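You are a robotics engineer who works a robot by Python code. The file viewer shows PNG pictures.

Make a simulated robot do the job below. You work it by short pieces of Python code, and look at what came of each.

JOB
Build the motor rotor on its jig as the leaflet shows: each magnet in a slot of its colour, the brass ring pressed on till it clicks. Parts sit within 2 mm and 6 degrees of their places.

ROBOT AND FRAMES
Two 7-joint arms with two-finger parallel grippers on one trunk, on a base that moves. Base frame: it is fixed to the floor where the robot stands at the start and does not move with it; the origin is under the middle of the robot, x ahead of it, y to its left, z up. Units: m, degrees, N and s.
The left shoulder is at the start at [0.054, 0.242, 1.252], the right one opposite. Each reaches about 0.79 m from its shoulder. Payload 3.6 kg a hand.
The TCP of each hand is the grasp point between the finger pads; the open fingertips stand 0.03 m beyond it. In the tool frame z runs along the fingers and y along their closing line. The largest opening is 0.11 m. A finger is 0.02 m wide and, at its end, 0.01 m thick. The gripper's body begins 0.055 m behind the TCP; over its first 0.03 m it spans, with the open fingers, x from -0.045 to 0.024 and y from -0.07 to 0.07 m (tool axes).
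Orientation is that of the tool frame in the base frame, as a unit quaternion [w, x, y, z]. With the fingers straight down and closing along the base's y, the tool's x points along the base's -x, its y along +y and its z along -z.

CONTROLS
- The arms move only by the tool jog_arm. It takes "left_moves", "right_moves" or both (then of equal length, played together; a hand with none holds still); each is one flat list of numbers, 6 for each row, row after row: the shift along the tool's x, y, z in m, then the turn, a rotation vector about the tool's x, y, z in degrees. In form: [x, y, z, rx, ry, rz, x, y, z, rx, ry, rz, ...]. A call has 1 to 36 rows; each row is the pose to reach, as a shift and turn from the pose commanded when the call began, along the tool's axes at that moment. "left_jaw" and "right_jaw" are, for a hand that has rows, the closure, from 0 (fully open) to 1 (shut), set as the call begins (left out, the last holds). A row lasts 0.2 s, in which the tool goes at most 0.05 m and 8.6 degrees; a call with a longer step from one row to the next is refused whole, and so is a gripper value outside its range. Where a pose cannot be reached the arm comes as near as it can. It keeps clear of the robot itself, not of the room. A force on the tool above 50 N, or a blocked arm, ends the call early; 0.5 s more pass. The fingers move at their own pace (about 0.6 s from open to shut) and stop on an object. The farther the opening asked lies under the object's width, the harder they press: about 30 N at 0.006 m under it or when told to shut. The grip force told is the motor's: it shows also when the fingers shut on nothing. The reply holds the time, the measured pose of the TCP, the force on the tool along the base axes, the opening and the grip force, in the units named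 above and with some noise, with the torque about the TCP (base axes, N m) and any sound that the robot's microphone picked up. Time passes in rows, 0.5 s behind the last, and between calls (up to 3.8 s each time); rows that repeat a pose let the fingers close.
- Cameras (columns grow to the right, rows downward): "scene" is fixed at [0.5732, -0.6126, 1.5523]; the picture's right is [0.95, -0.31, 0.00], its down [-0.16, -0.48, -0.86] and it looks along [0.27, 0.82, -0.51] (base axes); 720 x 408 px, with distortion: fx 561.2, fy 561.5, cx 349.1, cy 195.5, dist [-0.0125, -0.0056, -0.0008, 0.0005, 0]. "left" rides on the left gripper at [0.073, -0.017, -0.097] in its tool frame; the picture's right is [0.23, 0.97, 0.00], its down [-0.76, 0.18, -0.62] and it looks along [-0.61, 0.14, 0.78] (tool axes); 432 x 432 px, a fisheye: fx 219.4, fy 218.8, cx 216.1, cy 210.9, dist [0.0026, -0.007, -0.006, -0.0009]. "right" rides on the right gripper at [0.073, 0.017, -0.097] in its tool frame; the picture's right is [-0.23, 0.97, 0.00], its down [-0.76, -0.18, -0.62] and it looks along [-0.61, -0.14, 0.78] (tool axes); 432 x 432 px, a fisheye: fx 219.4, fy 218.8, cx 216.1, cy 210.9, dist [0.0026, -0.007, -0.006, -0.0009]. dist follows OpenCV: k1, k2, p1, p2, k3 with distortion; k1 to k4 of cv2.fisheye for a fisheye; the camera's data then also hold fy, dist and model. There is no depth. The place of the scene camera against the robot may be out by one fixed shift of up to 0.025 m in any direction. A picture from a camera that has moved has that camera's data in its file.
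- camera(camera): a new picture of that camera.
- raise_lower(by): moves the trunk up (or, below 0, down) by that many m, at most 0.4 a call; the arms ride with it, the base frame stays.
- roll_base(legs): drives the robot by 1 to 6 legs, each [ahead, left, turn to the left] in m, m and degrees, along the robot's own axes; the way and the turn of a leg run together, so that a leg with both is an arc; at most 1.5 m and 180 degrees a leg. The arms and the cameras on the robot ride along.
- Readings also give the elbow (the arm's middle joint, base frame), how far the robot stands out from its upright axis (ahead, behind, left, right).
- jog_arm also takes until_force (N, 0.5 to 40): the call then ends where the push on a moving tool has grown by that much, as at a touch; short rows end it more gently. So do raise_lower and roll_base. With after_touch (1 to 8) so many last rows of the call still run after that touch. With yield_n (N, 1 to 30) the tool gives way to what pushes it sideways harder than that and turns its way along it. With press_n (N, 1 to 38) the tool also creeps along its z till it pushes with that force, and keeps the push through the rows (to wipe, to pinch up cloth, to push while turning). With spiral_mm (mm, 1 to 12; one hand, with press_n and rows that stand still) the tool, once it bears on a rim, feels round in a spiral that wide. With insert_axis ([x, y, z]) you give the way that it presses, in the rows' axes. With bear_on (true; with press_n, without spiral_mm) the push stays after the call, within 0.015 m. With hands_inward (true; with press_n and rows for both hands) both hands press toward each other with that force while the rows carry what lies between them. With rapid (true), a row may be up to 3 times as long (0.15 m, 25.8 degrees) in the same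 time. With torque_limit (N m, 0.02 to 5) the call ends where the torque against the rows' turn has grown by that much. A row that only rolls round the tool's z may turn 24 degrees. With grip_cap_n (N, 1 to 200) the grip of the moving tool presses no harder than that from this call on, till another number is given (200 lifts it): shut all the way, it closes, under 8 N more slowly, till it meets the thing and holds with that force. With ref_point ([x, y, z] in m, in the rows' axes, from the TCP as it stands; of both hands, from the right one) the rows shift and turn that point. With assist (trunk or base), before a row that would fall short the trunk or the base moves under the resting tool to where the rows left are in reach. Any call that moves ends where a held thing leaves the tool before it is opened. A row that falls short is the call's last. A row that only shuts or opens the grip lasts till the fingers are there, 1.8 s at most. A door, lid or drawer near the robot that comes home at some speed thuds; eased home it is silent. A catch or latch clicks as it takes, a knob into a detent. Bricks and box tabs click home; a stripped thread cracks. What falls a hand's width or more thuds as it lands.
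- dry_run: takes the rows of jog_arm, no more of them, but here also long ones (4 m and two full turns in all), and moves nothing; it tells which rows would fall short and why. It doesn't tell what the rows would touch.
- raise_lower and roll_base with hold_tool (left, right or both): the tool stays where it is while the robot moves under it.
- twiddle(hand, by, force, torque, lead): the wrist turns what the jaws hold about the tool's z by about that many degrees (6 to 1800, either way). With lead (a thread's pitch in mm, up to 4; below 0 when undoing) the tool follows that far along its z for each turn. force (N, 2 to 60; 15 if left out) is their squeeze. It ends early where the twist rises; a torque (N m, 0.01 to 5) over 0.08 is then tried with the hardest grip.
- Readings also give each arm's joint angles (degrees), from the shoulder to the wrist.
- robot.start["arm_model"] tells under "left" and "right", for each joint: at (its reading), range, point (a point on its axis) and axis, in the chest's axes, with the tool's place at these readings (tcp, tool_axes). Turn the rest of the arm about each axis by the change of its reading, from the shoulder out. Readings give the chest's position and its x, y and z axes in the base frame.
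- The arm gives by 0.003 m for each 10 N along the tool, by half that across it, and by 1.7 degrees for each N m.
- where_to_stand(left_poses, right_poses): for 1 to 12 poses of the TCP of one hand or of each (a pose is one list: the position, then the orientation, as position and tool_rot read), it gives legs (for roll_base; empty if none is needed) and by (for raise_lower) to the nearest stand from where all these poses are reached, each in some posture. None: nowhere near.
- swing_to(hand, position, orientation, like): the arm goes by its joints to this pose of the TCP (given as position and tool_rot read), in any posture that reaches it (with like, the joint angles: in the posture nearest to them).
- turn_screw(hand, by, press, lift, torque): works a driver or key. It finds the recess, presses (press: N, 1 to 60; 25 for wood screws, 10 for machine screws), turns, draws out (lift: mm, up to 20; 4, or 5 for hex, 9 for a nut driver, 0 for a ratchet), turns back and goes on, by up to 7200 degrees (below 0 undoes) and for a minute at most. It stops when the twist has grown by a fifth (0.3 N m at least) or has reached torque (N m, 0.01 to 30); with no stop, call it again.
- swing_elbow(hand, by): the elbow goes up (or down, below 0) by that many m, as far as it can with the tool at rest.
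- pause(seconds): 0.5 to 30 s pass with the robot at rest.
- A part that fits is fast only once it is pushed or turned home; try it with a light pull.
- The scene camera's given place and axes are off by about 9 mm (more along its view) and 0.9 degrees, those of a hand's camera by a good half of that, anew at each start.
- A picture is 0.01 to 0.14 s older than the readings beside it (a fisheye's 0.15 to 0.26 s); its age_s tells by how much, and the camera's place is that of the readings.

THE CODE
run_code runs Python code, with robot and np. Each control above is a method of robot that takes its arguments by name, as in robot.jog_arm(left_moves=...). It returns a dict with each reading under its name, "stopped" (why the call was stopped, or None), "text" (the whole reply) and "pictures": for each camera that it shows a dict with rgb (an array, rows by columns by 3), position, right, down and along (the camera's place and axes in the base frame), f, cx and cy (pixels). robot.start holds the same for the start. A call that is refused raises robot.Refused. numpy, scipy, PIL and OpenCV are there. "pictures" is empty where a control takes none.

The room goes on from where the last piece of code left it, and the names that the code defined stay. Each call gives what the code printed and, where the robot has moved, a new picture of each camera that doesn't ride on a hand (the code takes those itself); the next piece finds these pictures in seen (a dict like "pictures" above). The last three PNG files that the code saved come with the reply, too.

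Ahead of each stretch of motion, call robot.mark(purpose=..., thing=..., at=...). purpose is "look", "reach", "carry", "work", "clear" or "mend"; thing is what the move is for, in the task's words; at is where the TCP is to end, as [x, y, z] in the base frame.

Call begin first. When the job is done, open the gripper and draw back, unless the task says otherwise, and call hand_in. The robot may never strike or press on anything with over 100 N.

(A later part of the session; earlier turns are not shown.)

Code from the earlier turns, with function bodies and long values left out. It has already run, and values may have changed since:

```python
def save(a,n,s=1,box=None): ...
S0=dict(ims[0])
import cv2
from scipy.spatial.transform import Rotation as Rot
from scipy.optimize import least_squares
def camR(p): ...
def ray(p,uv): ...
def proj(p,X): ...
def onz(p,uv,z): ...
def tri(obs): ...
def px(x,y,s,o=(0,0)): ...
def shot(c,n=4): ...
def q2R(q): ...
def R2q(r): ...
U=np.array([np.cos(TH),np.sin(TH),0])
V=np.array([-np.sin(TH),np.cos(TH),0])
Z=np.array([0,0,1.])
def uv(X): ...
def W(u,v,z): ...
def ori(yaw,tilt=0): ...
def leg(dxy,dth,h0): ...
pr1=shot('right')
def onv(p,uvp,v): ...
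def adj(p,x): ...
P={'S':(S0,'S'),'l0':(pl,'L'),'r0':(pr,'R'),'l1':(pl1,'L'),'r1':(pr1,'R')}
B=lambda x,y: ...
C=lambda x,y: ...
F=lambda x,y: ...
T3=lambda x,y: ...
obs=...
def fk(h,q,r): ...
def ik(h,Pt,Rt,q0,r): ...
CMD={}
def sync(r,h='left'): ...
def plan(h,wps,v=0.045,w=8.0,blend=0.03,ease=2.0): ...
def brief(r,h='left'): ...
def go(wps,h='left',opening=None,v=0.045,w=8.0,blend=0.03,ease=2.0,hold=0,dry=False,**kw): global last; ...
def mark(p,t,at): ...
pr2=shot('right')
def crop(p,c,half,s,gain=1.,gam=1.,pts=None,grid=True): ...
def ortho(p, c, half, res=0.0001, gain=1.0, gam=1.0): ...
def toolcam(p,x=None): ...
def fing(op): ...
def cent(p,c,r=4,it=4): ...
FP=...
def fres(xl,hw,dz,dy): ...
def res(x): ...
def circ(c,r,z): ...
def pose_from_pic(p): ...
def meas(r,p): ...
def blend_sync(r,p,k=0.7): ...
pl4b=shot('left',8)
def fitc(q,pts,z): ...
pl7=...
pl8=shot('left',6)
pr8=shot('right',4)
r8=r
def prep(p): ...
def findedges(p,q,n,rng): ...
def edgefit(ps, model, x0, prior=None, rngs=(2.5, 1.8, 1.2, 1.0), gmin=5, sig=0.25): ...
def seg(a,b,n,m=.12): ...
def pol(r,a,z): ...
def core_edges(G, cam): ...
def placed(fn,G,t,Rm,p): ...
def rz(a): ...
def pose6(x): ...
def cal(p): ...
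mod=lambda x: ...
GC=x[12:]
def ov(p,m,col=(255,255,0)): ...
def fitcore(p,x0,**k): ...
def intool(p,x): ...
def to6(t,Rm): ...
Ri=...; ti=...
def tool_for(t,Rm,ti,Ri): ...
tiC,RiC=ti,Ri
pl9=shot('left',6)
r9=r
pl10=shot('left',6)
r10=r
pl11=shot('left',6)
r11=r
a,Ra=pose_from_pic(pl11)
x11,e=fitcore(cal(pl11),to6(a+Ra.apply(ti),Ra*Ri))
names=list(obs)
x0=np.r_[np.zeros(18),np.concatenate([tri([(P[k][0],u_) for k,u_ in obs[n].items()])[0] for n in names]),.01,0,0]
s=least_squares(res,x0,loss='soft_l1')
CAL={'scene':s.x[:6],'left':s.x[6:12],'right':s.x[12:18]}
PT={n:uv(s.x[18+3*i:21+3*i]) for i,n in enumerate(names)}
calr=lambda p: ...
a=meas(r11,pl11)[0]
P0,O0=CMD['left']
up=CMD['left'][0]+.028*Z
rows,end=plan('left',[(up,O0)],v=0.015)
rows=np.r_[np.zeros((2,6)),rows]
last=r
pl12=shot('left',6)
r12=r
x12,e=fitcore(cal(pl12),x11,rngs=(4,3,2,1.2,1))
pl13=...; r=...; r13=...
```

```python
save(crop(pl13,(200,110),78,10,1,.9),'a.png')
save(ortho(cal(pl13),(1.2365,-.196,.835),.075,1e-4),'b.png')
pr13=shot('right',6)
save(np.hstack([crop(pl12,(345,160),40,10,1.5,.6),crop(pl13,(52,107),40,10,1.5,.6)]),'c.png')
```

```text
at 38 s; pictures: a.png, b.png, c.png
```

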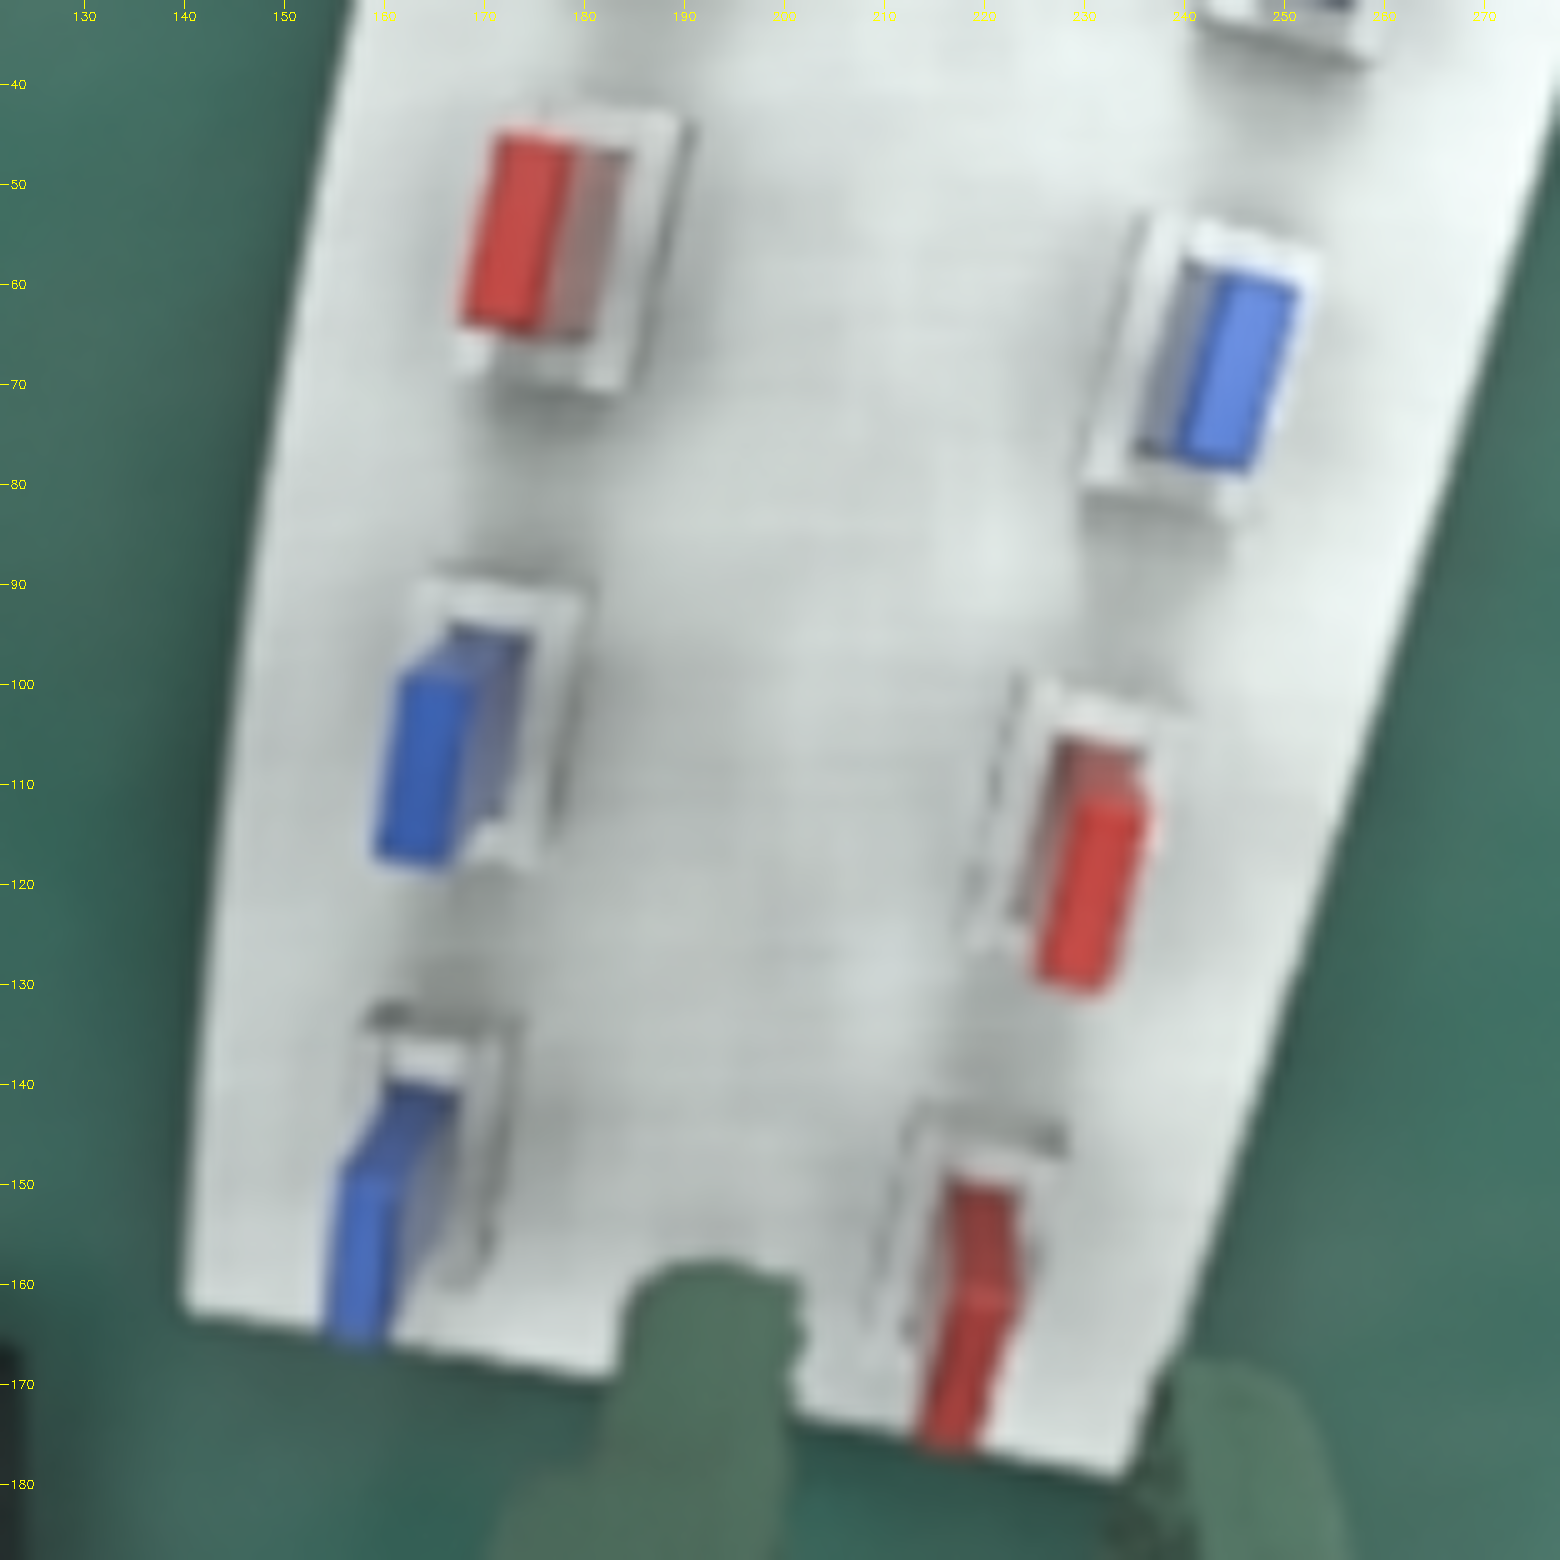

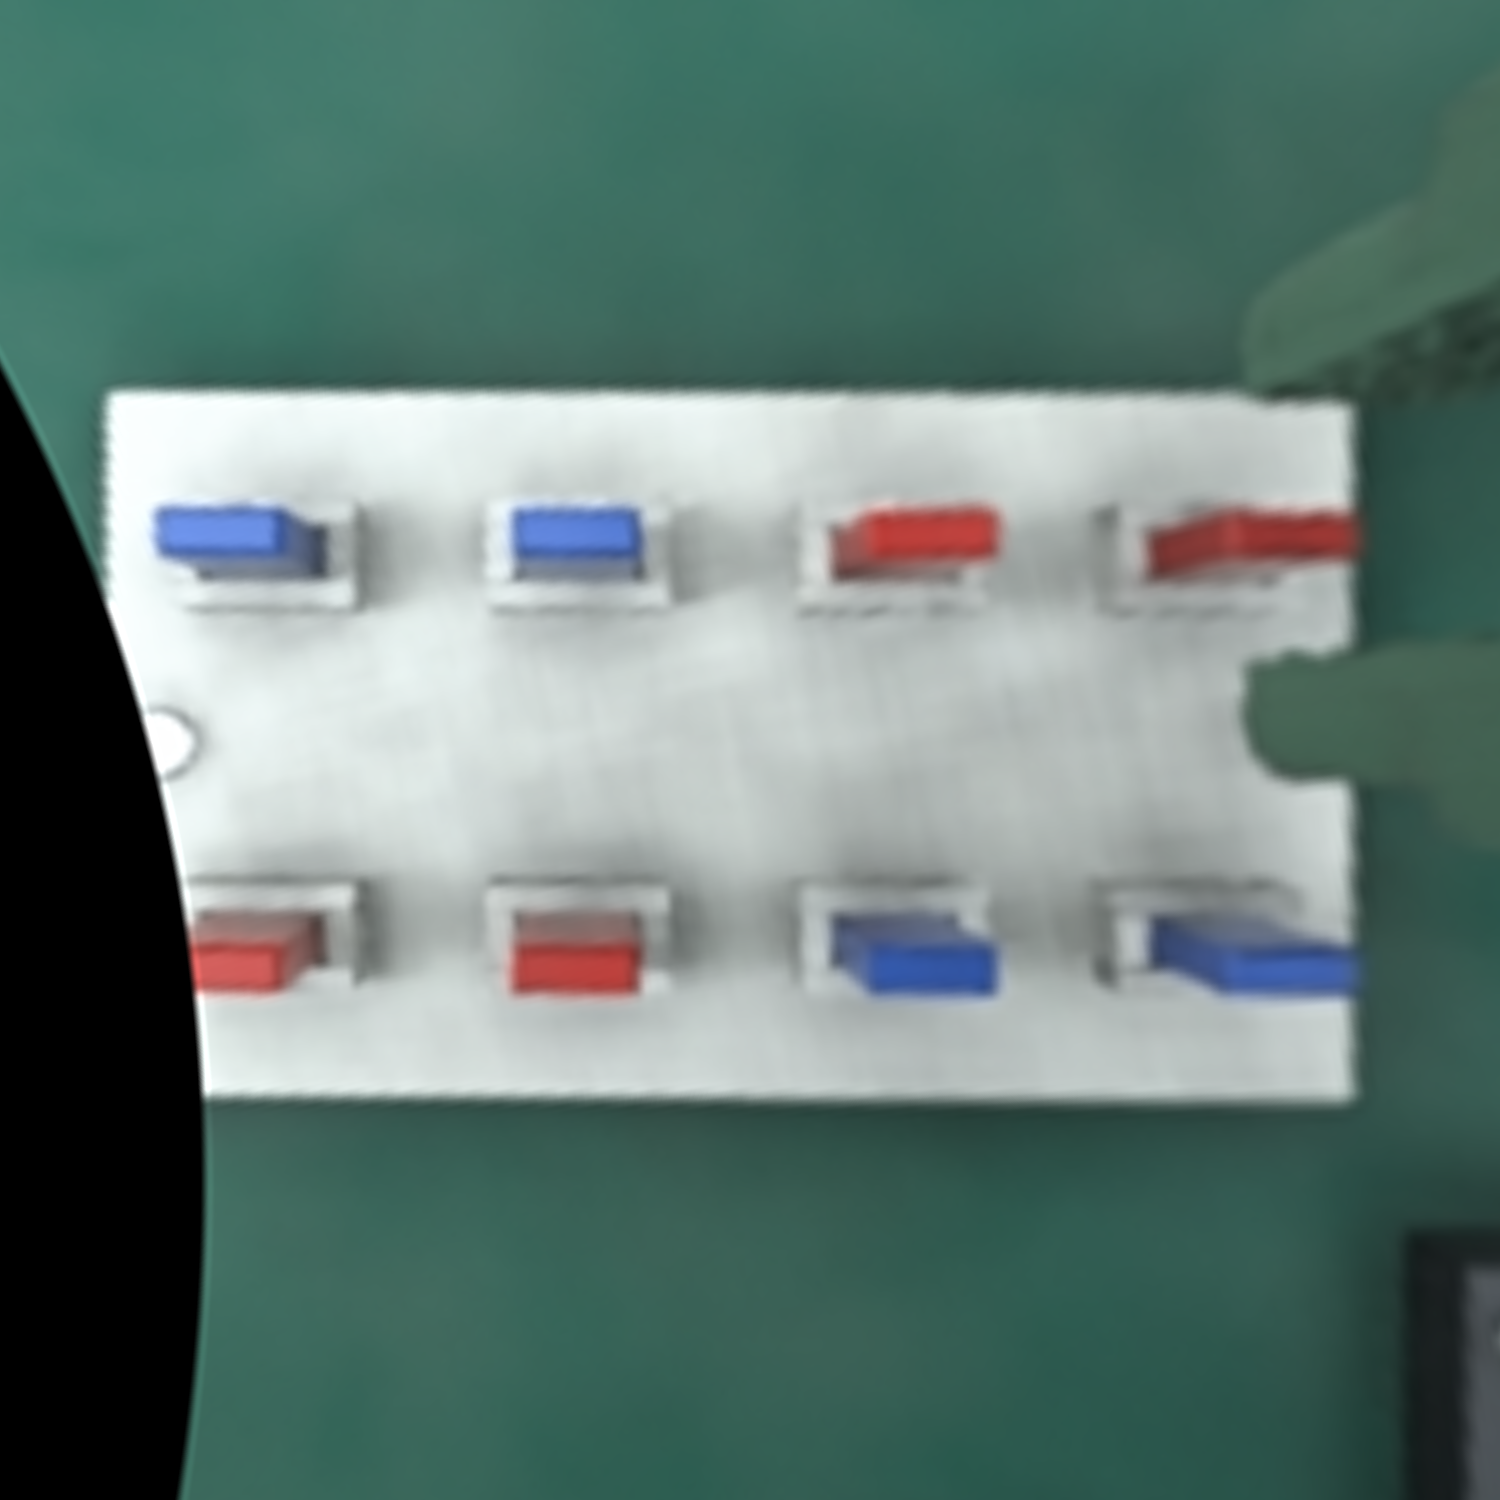

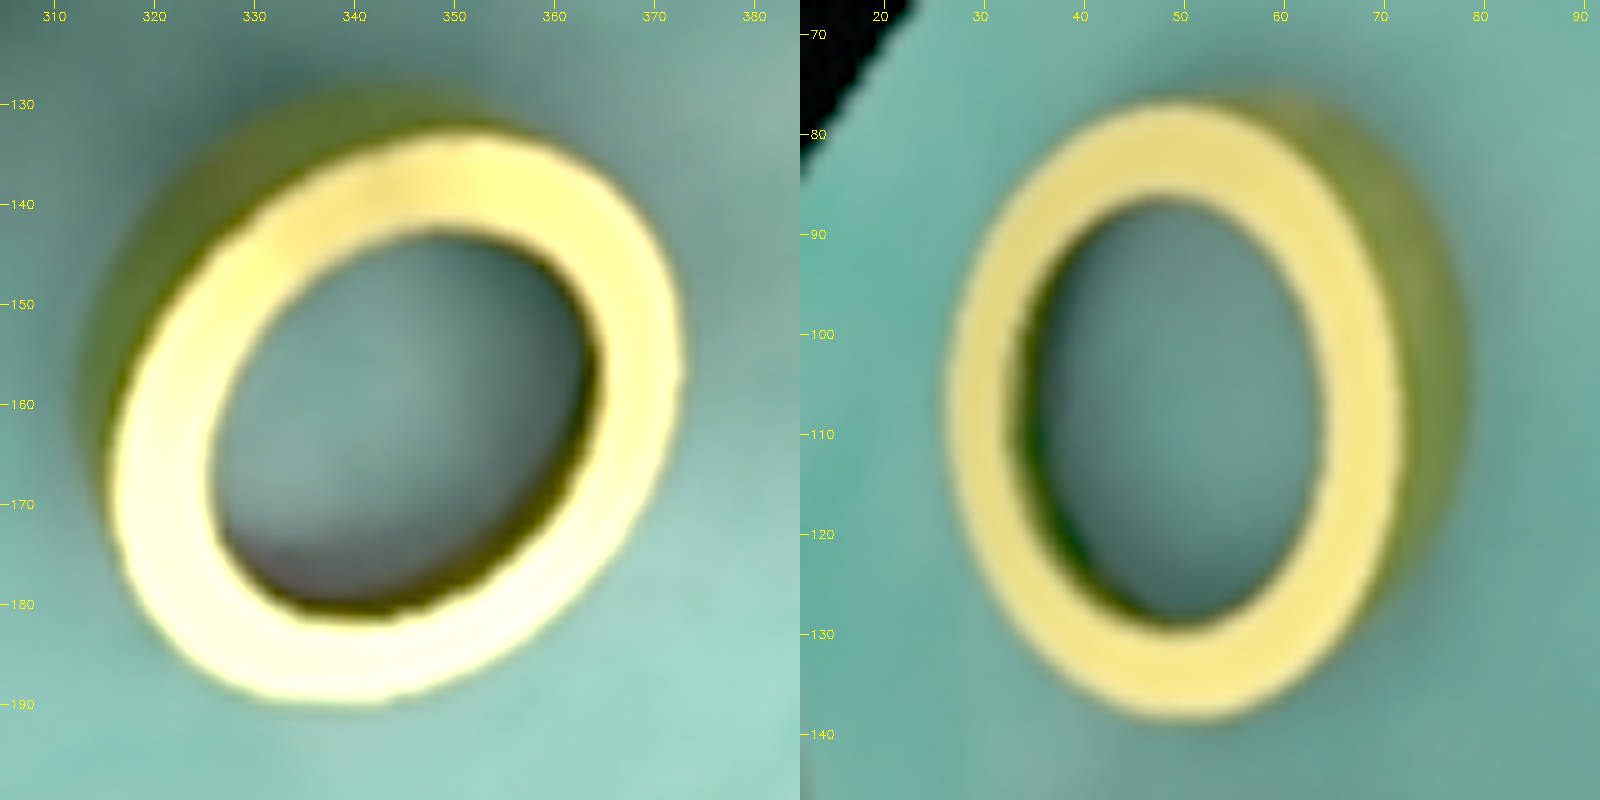

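```python
import time
BM=np.array([U,V,Z])  # bench -> base: X@BM
body=np.zeros((432,432),np.uint8)
cv2.fillPoly(body,[np.array([T3(*k) for k in [(20,1020),(60,890),(115,832),(100,800),(185,660),(380,692),(600,735),(880,772),(1100,792),(1152,915),(1195,1080),(1170,1296),(20,1296)]]).round().astype(np.int32)],1)
yy,xx=np.mgrid[:432,:432];body[np.hypot(xx-216.1,yy-210.9)>232]=1;body[:2]=1;body[:,:2]=1;body[:,-2:]=1
def boxp(x,y,z): return np.array([[a,b,c] for a in x for b in y for c in z])
def hull(m,q): cv2.fillConvexPoly(m,cv2.convexHull(np.round(q).astype(np.int32)),1)
def handmask(p,op,extra=None):
    m=body.copy();t=toolcam(p)
    for sg in (-1,1):
        y=sg*op/2
        for zs,th_ in ((np.linspace(0,.03,3),.011),(np.linspace(-.058,.011,6),.0175)):
            for z0,z1 in zip(zs[:-1],zs[1:]): hull(m,proj(t,boxp((-.01,.0105),(y,y+sg*th_),(z0,z1))))
    for e_ in (extra or []): hull(m,proj(t,e_))
    return cv2.dilate(m,np.ones((5,5),np.uint8))
def rect(n1,n2,m=.12):
    X=[];T=[]
    for sg in (-1,1):
        X+=[np.c_[np.linspace(-1+m,1-m,n1),np.full(n1,sg)],np.c_[np.full(n2,sg),np.linspace(-1+m,1-m,n2)]];T+=[np.tile([1,0,0.],(n1,1)),np.tile([0,1,0.],(n2,1))]
    return np.vstack(X),np.vstack(T)
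RJ=rect(20,20,.06);RR=rect(12,22,.06);RM=rect(2,5,.4)
def cir(n): a=np.arange(n)*2*np.pi/n;return np.c_[np.cos(a),np.sin(a)],np.c_[-np.sin(a),np.cos(a),0*a]
CS=cir(10);CR=cir(36)
CX,CT,_=core_edges(GC,np.array([70,0,120.]))
def r2(a): a=np.radians(a);return np.array([[np.cos(a),np.sin(a),0],[-np.sin(a),np.cos(a),0],[0,0,1]])
def wz(xy,z): return np.c_[xy,np.full(len(xy),z)]
GK=dict(ju=1124.5,jv=-336.8,jz=812.,ja=0.,jh=55.,sp=47.5,sr=4.3,sz=.8,cu=0.,cv=0.,cz=21.4,ca=0.,cs=1.,
        gu=1100.6,gv=-225.,gz=811.,go=29.5,gi=20.8,ru=1236.3,rv=-196.5,rz=805.,ra=-.1,rhu=43.3,rhv=76.5,pu=43.4,pv=35.9,mz=835.,mt=2.55,mw=6.4)
MAG=[(i,j) for i in (-1,1) for j in (1.5,.5,-.5,-1.5)]  # near row first, left to right
def magc(g,k): i,j=MAG[k];return np.array([i*g['pu']/2,j*g['pv'],0])@r2(g['ra'])+[g['ru'],g['rv'],g['mz']]
def corec(g): return np.array([g['ju']+g['cu'],g['jv']+g['cv'],g['jz']+g['cz']])
def world(g):
    o={};J=np.array([g['ju'],g['jv'],g['jz']]);A=r2(g['ja'])
    o['jig']=(wz(RJ[0]*g['jh'],0)@A+J,RJ[1]@A)
    o['scr']=(np.vstack([wz(CS[0]*g['sr']+np.array([a,b])*g['sp'],g['sz']) for a in (-1,1) for b in (-1,1)])@A+J,np.tile(CS[1],(4,1))@A)
    A=r2(g['ca']);o['core']=(CX*g['cs']@A+corec(g),CT@A)
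    o['ring']=(np.vstack([wz(CR[0]*g[k]+[g['gu'],g['gv']],g['gz']) for k in ('go','gi')]),np.tile(CR[1],(2,1)))
    A=r2(g['ra']);o['rack']=(wz(RR[0]*[g['rhu'],g['rhv']],0)@A+[g['ru'],g['rv'],g['rz']],RR[1]@A)
    for k in range(8): o[k]=(wz(RM[0]*[g['mt'],g['mw']],0)@A+magc(g,k),RM[1]@A)
    return o
def tobase(X): return X/1000@BM
MLEN=30.
def slotc(g,k): return corec(g)+pol(22.1*g['cs'],45*k+g['ca'],0)
def visw(q,g,st):
    o=world(g);hm=st['mask'];w=[]
    cm=np.zeros((432,432),np.uint8);mm=cm.copy();sm=cm.copy()
    if st['core']: hull(cm,proj(q,tobase(np.vstack([wz(CR[0]*30,z)+corec(g) for z in (0,-21)]))))
    for k in st['rack']: hull(mm,proj(q,tobase(boxp((-3,3),(-7,7),(0,-25))+magc(g,k))))
    for k in st['slots']: hull(sm,proj(q,tobase(boxp((-2.6,2.6),(-6.5,6.5),(-1,MLEN-17.8))@r2(45*k+g['ca'])+slotc(g,k))))
    K=np.ones((4,4),np.uint8);cm,mm,sm=[cv2.dilate(a,K) for a in (cm,mm,sm)]
    for n,(X,T) in o.items():
        c=proj(q,tobase(X));ins=((c>1)&(c<430)).all(1);c=np.clip(c.round().astype(int),0,431);at=lambda m:m[c[:,1],c[:,0]]==0
        v_=1.*ins*at(hm)
        if n in('jig','scr'): v_=v_*at(cm)*at(sm)*at(mm)*(.6 if n=='scr' else 1)
        elif n=='core': v_=v_*st['core']*at(sm)*core_edges(GC,uv(q['position'])*1000-corec(g))[2]
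        elif n=='ring': v_=v_*st['ring']*at(cm)*at(mm)*at(sm)
        elif n=='rack': v_=v_*at(mm)*at(cm)*at(sm)
        else: v_=v_*(n in st['rack'])
        w.append(v_)
    return np.concatenate(w)
def camat(p,a,Ra,xl):
    q=dict(p);t=toolcam(p,xl);q['position']=a+Ra.apply(t['position']);q['right'],q['down'],q['along']=Ra.apply(camR(t).T);return q
VIEWS=[]
def addview(p,r,core=1,rack=range(8),slots=(),ring=1,extra=None):
    prep(p);a,Ra=meas(r,p);v_=dict(p=p,a=a,Ra=Ra,d=np.zeros(6),st=dict(core=core,rack=list(rack),slots=list(slots),ring=ring,mask=handmask(p,r['left_opening'],extra)));VIEWS.append(v_);return v_
def vpose(v_,d=None): d=v_['d'] if d is None else d;return v_['a']+tobase(d[:3]),Rot.from_rotvec(np.radians(d[3:])@BM)*v_['Ra']
def vcam(v_,d=None,xl=None): return camat(v_['p'],*vpose(v_,d),CAL['left'] if xl is None else xl)
def flat(g): o=world(g);return tobase(np.vstack([k[0] for k in o.values()])),np.vstack([k[1] for k in o.values()])@BM
def detect(v_,g,rng):
    q=vcam(v_);X,T=flat(g);w=visw(q,g,v_['st']);i=np.where(w>0)[0];c=proj(q,X[i]);t=proj(q,X[i]+1e-4*T[i])-c;t/=np.linalg.norm(t,axis=1)[:,None];n=np.c_[-t[:,1],t[:,0]]
    e,gr=findedges(v_['p'],c,n,rng);w=w[i]*np.clip(gr/15,0,1)*(gr>4);k=w>0;v_['E']=(i[k],e[k],n[k],w[k])
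SIG=.5;PS=np.array([.6,.6,.6,.15,.15,.15])
def vres(v_,X,d,xl): i,e,n,w=v_['E'];return np.r_[((proj(vcam(v_,d,xl),X[i])-e)*n).sum(1)*w/SIG,d/PS]
FP+=[(.022,1,1,(238.6,167.3))]
FX=np.array([.0096,0,.0005])
def bundle(views,rngs=(1.5,1.0)):
    global FX
    ks=list(GK);n0=len(ks)
    for rng in rngs:
        for v_ in views: detect(v_,GK,rng)
        def f(x):
            g=dict(zip(ks,x));xl=x[n0:n0+6]/1000;fx=x[n0+6:n0+9]/1000;X,_=flat(g)
            o=[xl[:3]/.003,xl[3:]/.005,fres(xl,*fx)/.4,[(fx[0]-.01)/.001,fx[1]/.0007,fx[2]/.0004,(g['cs']-1)/.015,g['cu']/.4,g['cv']/.4]]
            return np.concatenate(o+[vres(v_,X,x[n0+9+6*i:n0+15+6*i],xl) for i,v_ in enumerate(views)])
        x0=np.r_[list(GK.values()),CAL['left']*1000,FX*1000,np.concatenate([v_['d'] for v_ in views])]
        N=len(f(x0));sp=np.zeros((N,len(x0)),bool);sp[:,:n0+9]=1;k=12+2*len(FP)
        blocks=[]
        for i,v_ in enumerate(views): m=len(v_['E'][0])+6;blocks.append((k,k+m));k+=m
        def jac(x):
            f0=f(x);J=np.zeros((N,len(x)))
            for j in range(n0+9): y=x.copy();y[j]+=1e-4;J[:,j]=(f(y)-f0)/1e-4
            for j in range(6):
                y=x.copy();y[n0+9+j::6]+=1e-4;df=(f(y)-f0)/1e-4
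                for i,(a,b) in enumerate(blocks): J[a:b,n0+9+6*i+j]=df[a:b]
            return J
        s=least_squares(f,x0,jac=jac,loss='soft_l1',x_scale='jac',max_nfev=12);x=s.x
        GK.update(zip(ks,x));CAL['left']=x[n0:n0+6]/1000;FX=x[n0+6:n0+9]/1000
        for i,v_ in enumerate(views): v_['d']=x[n0+9+6*i:n0+15+6*i]
    sd=np.sqrt(np.diag(np.linalg.pinv(s.jac.T@s.jac)))
    print({k:(round(float(GK[k]),3),round(float(sd[i]),2)) for i,k in enumerate(ks)});print('cal',x[n0:n0+9],sd[n0:n0+9])
    for v_,(a,b) in zip(views,blocks): print(v_['d'].round(2),len(v_['E'][0]),round(np.median(np.abs(s.fun[a:b]))*SIG,2))
def locate(v_,rngs=(3,2,1.2,1.)):
    X,_=flat(GK)
    for rng in rngs:
        detect(v_,GK,rng);s=least_squares(lambda d:vres(v_,X,d,None),v_['d'],loss='soft_l1');v_['d']=s.x
    print('loc',v_['d'].round(2),len(v_['E'][0]),round(np.median(np.abs(s.fun))*SIG,2),uv(vpose(v_)[0])*1000)
def show(v_,c=(216,150),half=216,s=4,more=[]):
    X,_=flat(GK);return crop(v_['p'],c,half,s,1,.85,[(k,(255,255,0)) for k in proj(vcam(v_),X[v_['E'][0]])]+more)
held=[tiC+RiC.apply(np.vstack([wz(CR[0]*.03,z) for z in (0,-.0215)]))]
addview(pl8,r8,core=0,extra=held);addview(pl9,r9,core=0,extra=held);addview(pl11,r11);addview(pl12,r12);v13=addview(pl13,r13)
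t0=time.time();bundle(VIEWS,(4,3,2,1.5,1));print(time.time()-t0)
save(show(v13)[250:1300],'a.png');save(show(VIEWS[0])[250:1300],'b.png')
```

```text
{'ju': (1122.257, 0.61), 'jv': (-336.638, 0.44), 'jz': (812.796, 1.07), 'ja': (0.398, 0.16), 'jh': (54.698, 0.24), 'sp': (47.023, 0.21), 'sr': (4.01, 0.07), 'sz': (2.049, 0.22), 'cu': (0.422, 0.1), 'cv': (-0.521, 0.09), 'cz': (22.248, 0.17), 'ca': (0.069, 0.22), 'cs': (0.99, 0.0), 'gu': (1099.521, 0.71), 'gv': (-226.299, 0.6), 'gz': (812.205, 1.07), 'go': (29.283, 0.13), 'gi': (20.98, 0.1), 'ru': (1236.25, 0.64), 'rv': (-195.699, 0.68), 'rz': (806.536, 1.09), 'ra': (0.421, 0.16), 'rhu': (42.71, 0.21), 'rhv': (75.448, 0.36), 'pu': (44.101, 0.24), 'pv': (36.09, 0.2), 'mz': (834.242, 1.13), 'mt': (2.544, 0.04), 'mw': (6.529, 0.09)}
cal [-0.5733  3.0121  1.1902 -0.5715  0.6838  5.9458  9.6613  0.0115  1.1144] [0.3809 0.5499 1.3955 1.7951 2.3324 1.7966 0.1525 0.6892 0.4537]
[ 0.35 -1.71  0.26  0.01 -0.07  0.02] 214 0.1
[-0.09  0.79  0.65 -0.02 -0.03  0.06] 155 0.1
[ 0.18 -0.11 -0.07 -0.05  0.01 -0.1 ] 298 0.11
[-1.43  0.59 -1.72 -0.09  0.02 -0.1 ] 339 0.11
[ 0.17 -0.24 -0.05  0.1  -0.16  0.48] 349 0.1
2.00225830078125
at 38 s; pictures: a.png, b.png
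```

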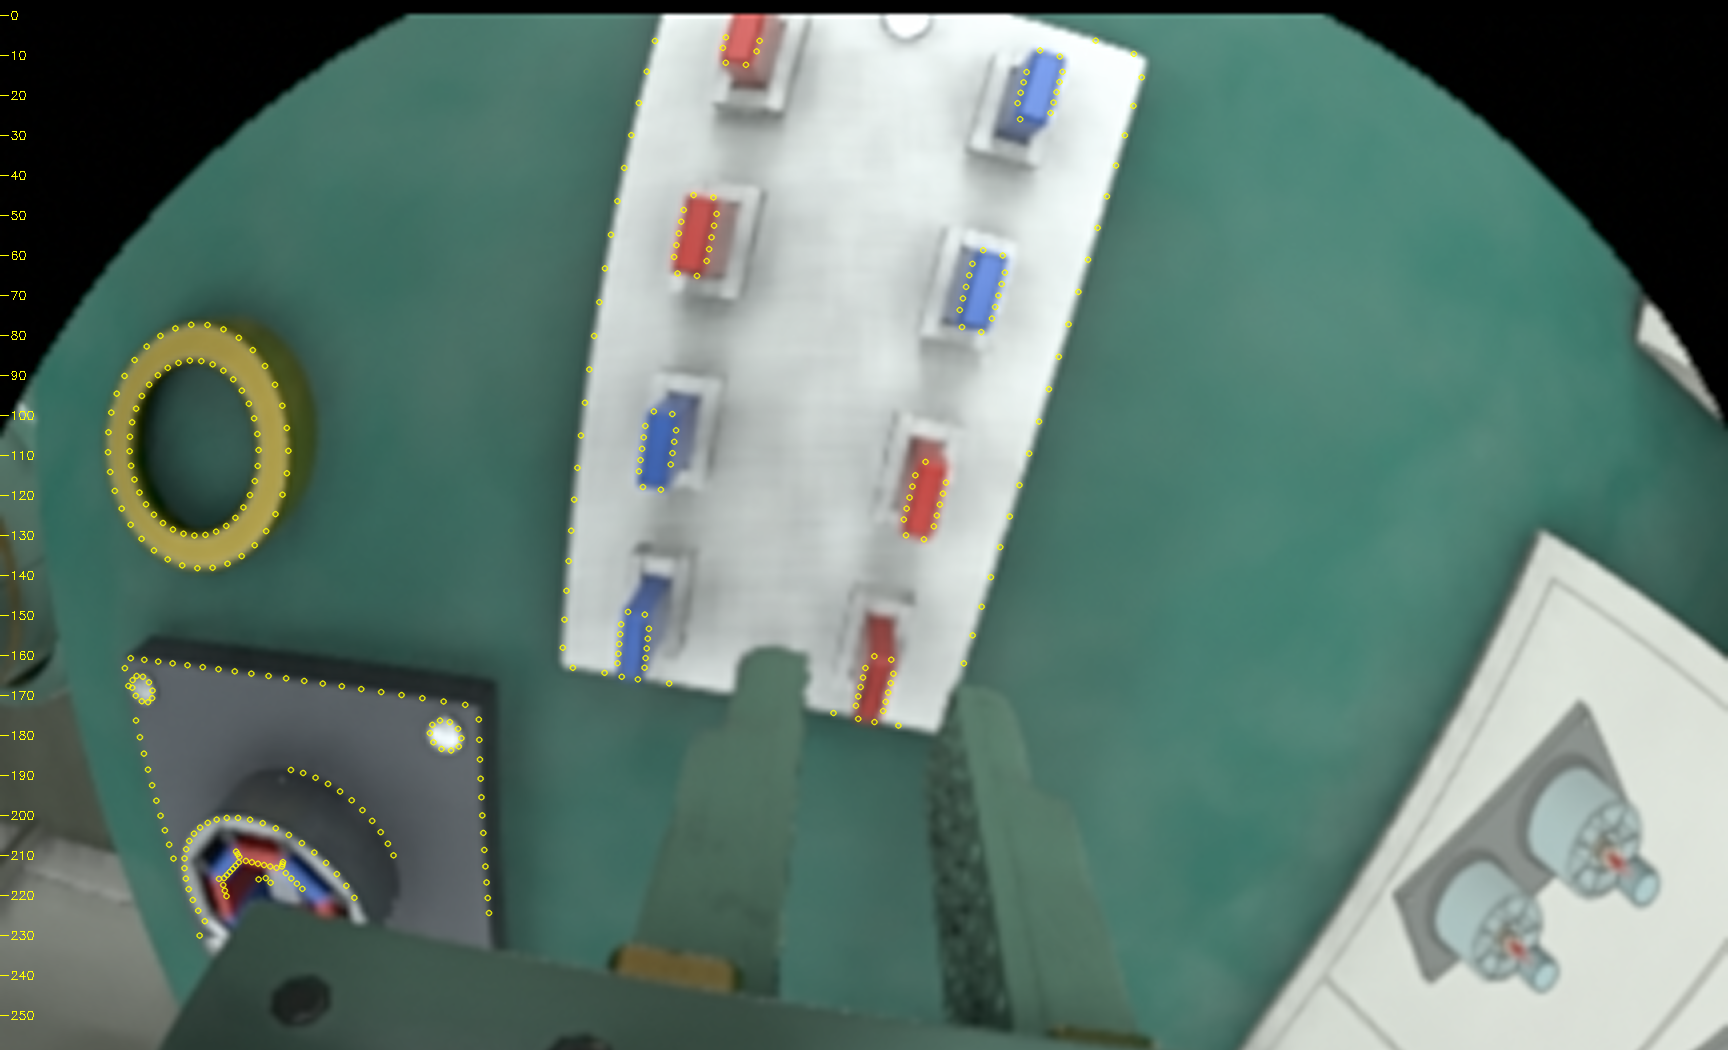

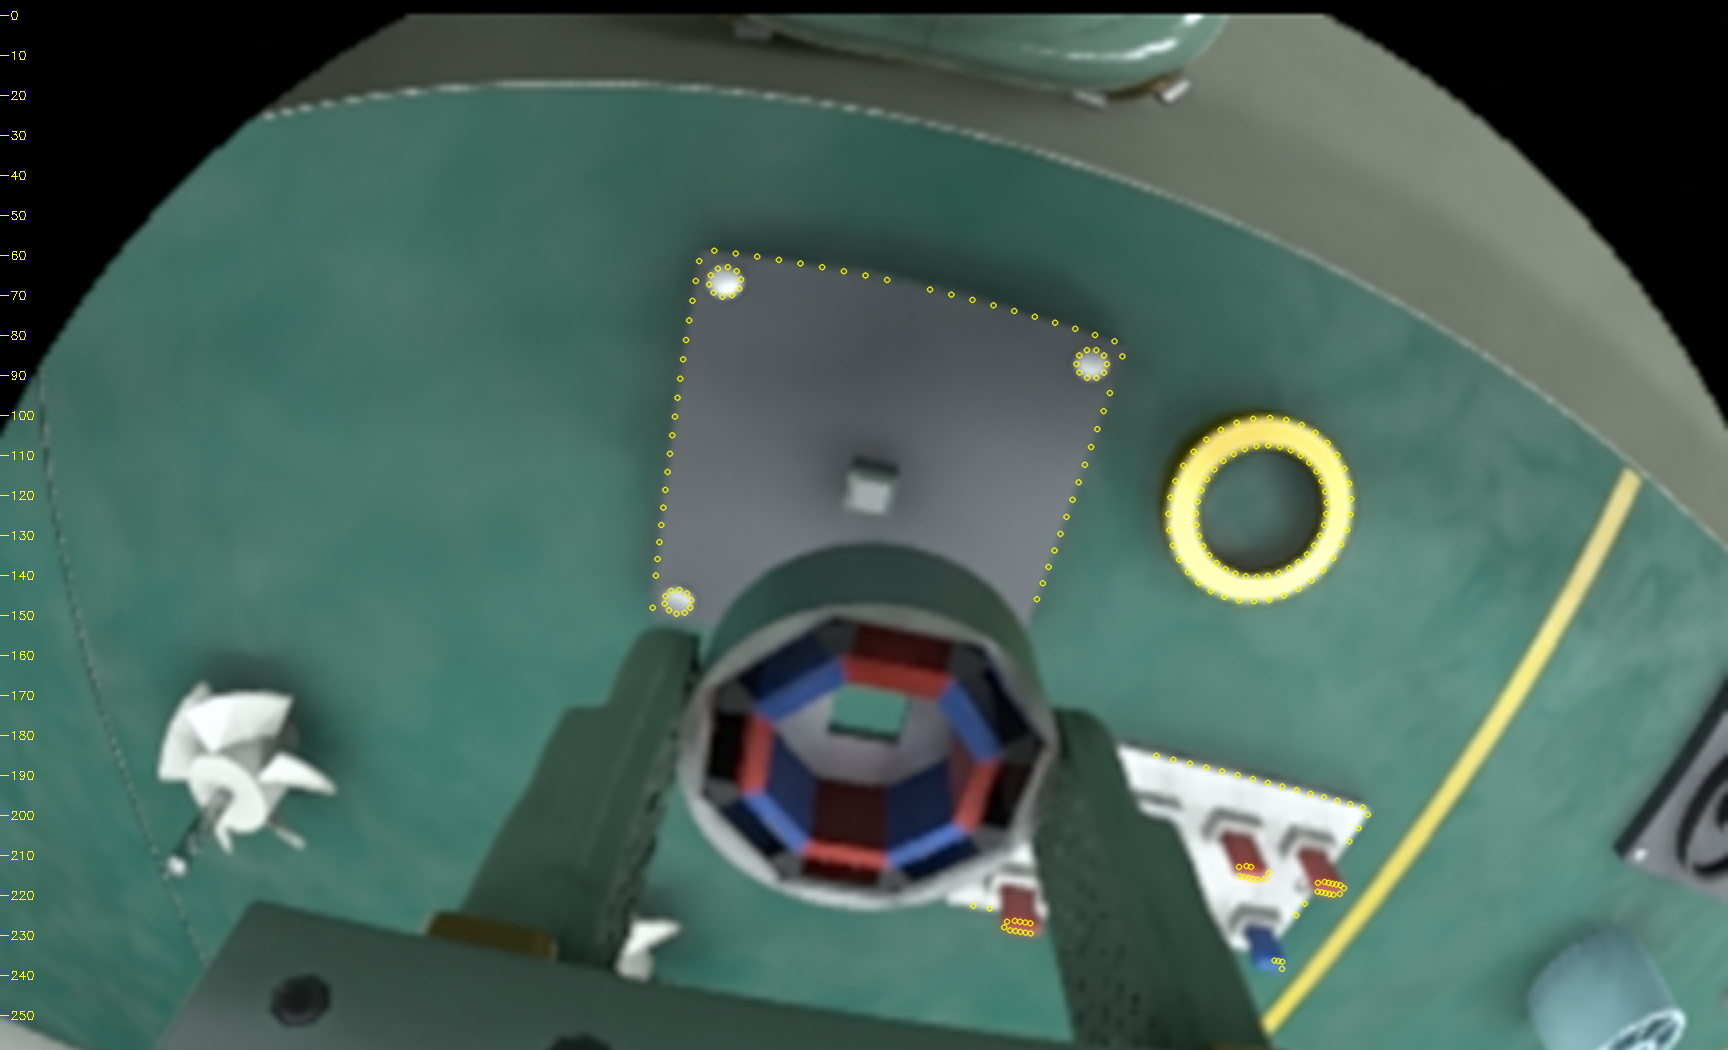

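```python
MLEN=28.
ST=dict(rack=list(range(8)),slots=[])
def look(r,n=6,extra=None,**k):
    p=shot('left',n);v_=addview(p,r,rack=k.get('rack',ST['rack']),slots=k.get('slots',ST['slots']),ring=k.get('ring',1),core=k.get('core',1),extra=extra)
    locate(v_,(4,3,2,1.2,1.));a,Ra=vpose(v_)
    print('  vision-cmd mm',(uv(a-CMD['left'][0])*1000).round(2),'deg',np.degrees(uv((Ra*CMD['left'][1].inv()).as_rotvec())).round(2))
    CMD['left']=(a,Ra);return v_
CMD['left']=vpose(v13);print(uv(CMD['left'][0]))
def pickpose(k,depth): return tobase(magc(GK,k)+[0,0,30-depth]),ori(15.3+GK['ra']-90)
g,OP=pickpose(7,8);print(uv(g))
mark('reach','red magnet',g)
r=go([(g,OP)],v=0.012)
v14=look(r);save(show(v14,(216,150),80,7),'a.png')
```

```text
[ 1.2573 -0.2491  0.8768]
[ 1.2587 -0.2497  0.8562]
t 38.8 uvz [ 1.2584 -0.2492  0.8567] err mm [-0.3  0.5  0.5] deg [ 0.18  0.14 -0.61] F [0.2 0.  0.1] open 0.022 0.0 q [73.7, 16.1, -57.7, 83.0, 109.8, -137.0, 15.3] None ["left joints allow a turn about the tool's z of: [200.0, -170.0]"]
loc [ 0.19  0.96  1.9   0.01 -0.05  0.16] 308 0.11 [1258.7621 -249.4424  857.8752]
  vision-cmd mm [0.06 0.23 1.63] deg [ 0.23  0.07 -0.39]
at 39 s; pictures: scene, a.png
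```

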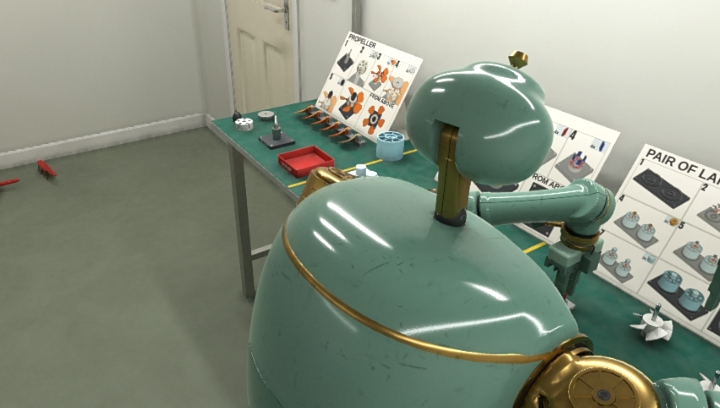

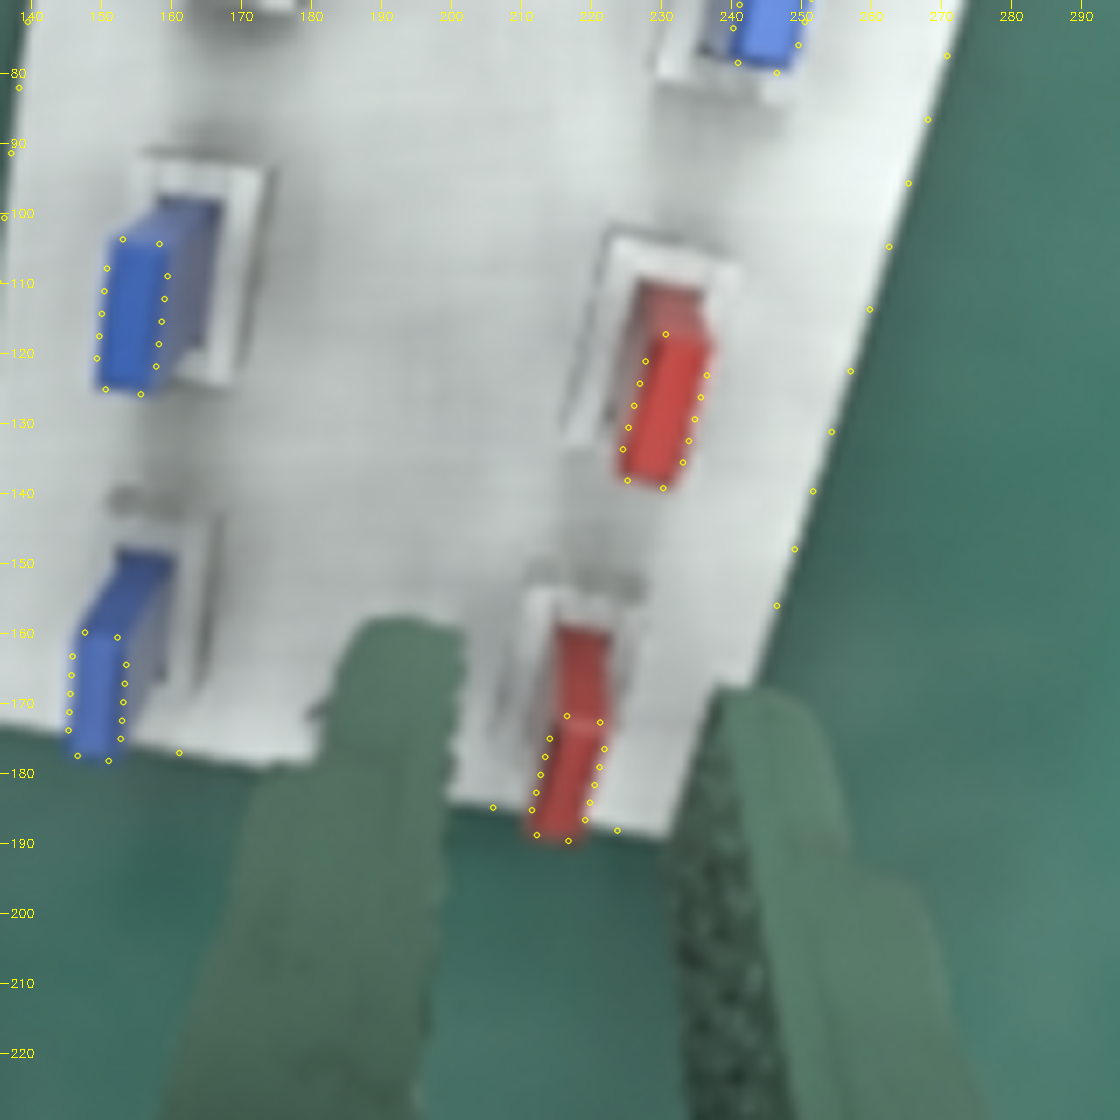

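```python
def still(n=1,**kw):
    global last
    r=robot.jog_arm(left_moves=[0.]*6*n,**kw);last=r;brief(r);return r
def grip(k):
    global MT,MR
    r=still(1,left_jaw=1.,grip_cap_n=20)
    ST['rack'].remove(k);v_=look(r)
    a,Ra=CMD['left'];MT=Ra.inv().apply(tobase(magc(GK,k)-[0,0,MLEN])-a);print('  magnet bottom in tool',MT*1000);MT[1]=0
    return v_
YAW={0:-90,4:-90,2:0,6:0,1:-45,5:-45,3:-135,7:-135}
def slotpose(s,dz):
    O=ori(15.3+GK['ca']+YAW[s]);return tobase(slotc(GK,s)+[0,0,dz])-O.apply(MT),O
def heldbox(): return [boxp((-.0068,.0068),(-.0026,.0026),(0,-.028))+MT]
def heldov(p):
    t=toolcam(p);b=lambda x,y,z:MT+[x*.0065,y*.0025,-z*.028]
    return [(proj(t,[b(1,1,1),b(1,1,0),b(1,-1,0),b(-1,-1,0),b(-1,-1,1),b(1,-1,1),b(1,-1,0)]),(0,255,255))]
def carry(s,dz=4):
    P0,O0=CMD['left'];Pt,Ot=slotpose(s,dz);zc=0.856+MT[2]
    mark('carry',('red' if s%2==0 else 'blue')+' magnet',slotpose(s,-18 if s%2==0 else -10)[0])
    r=go([(np.r_[P0[:2],P0[2]+.016],O0),(np.r_[P0[:2],zc+.004],O0),(np.r_[Pt[:2],zc+.004],Ot),(Pt,Ot)],blend=.02,v=.035)
    return look(r,extra=heldbox())
v15=grip(7)
if 0.002<last['left_opening']<0.006:
    v16=carry(0)
    save(np.hstack([crop(v['p'],(216,165),40,11,1.2,.8,heldov(v['p'])) for v in (v15,v16)]),'a.png')
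    save(show(v16)[250:1300],'b.png')
    print(uv(slotpose(0,4)[0]-CMD['left'][0])*1000)
```

```text
t 40.2 uvz [ 1.2581 -0.249   0.8569] err mm [-0.7  0.4 -1. ] deg [-0.16 -0.16  0.27] F [ 0.3 -0.3  1.6] open 0.0039 18.7 q [73.6, 16.3, -57.6, 83.3, 109.6, -136.6, 15.5] None ["left joints allow a turn about the tool's z of: [200.0, -170.0]"]
loc [-0.24  0.61 -0.03 -0.03 -0.    0.07] 295 0.1 [1258.3381 -249.6389  856.546 ]
  vision-cmd mm [-0.42 -0.2  -1.33] deg [-0.19 -0.17  0.38]
  magnet bottom in tool [-0.0676  0.2726 50.3047]
t 42.1 uvz [ 1.1452 -0.336   0.8898] err mm [0.7 1.1 0.5] deg [ 0.04  0.32 -0.09] F [0.9 0.6 1. ] open 0.0039 18.7 q [81.8, 12.6, -72.3, 103.0, 123.1, -135.3, 44.9] None ["left joints allow a turn about the tool's z of: [230.0, -190.0]"]
loc [-0.31 -0.79  3.42 -0.14  0.21  0.11] 328 0.19 [1144.8664 -337.3752  893.1192]
  vision-cmd mm [ 0.32 -0.31  3.77] deg [-0.07  0.51 -0.08]
[-0.3166  0.3104 -3.771 ]
at 42 s; pictures: scene, a.png, b.png
```

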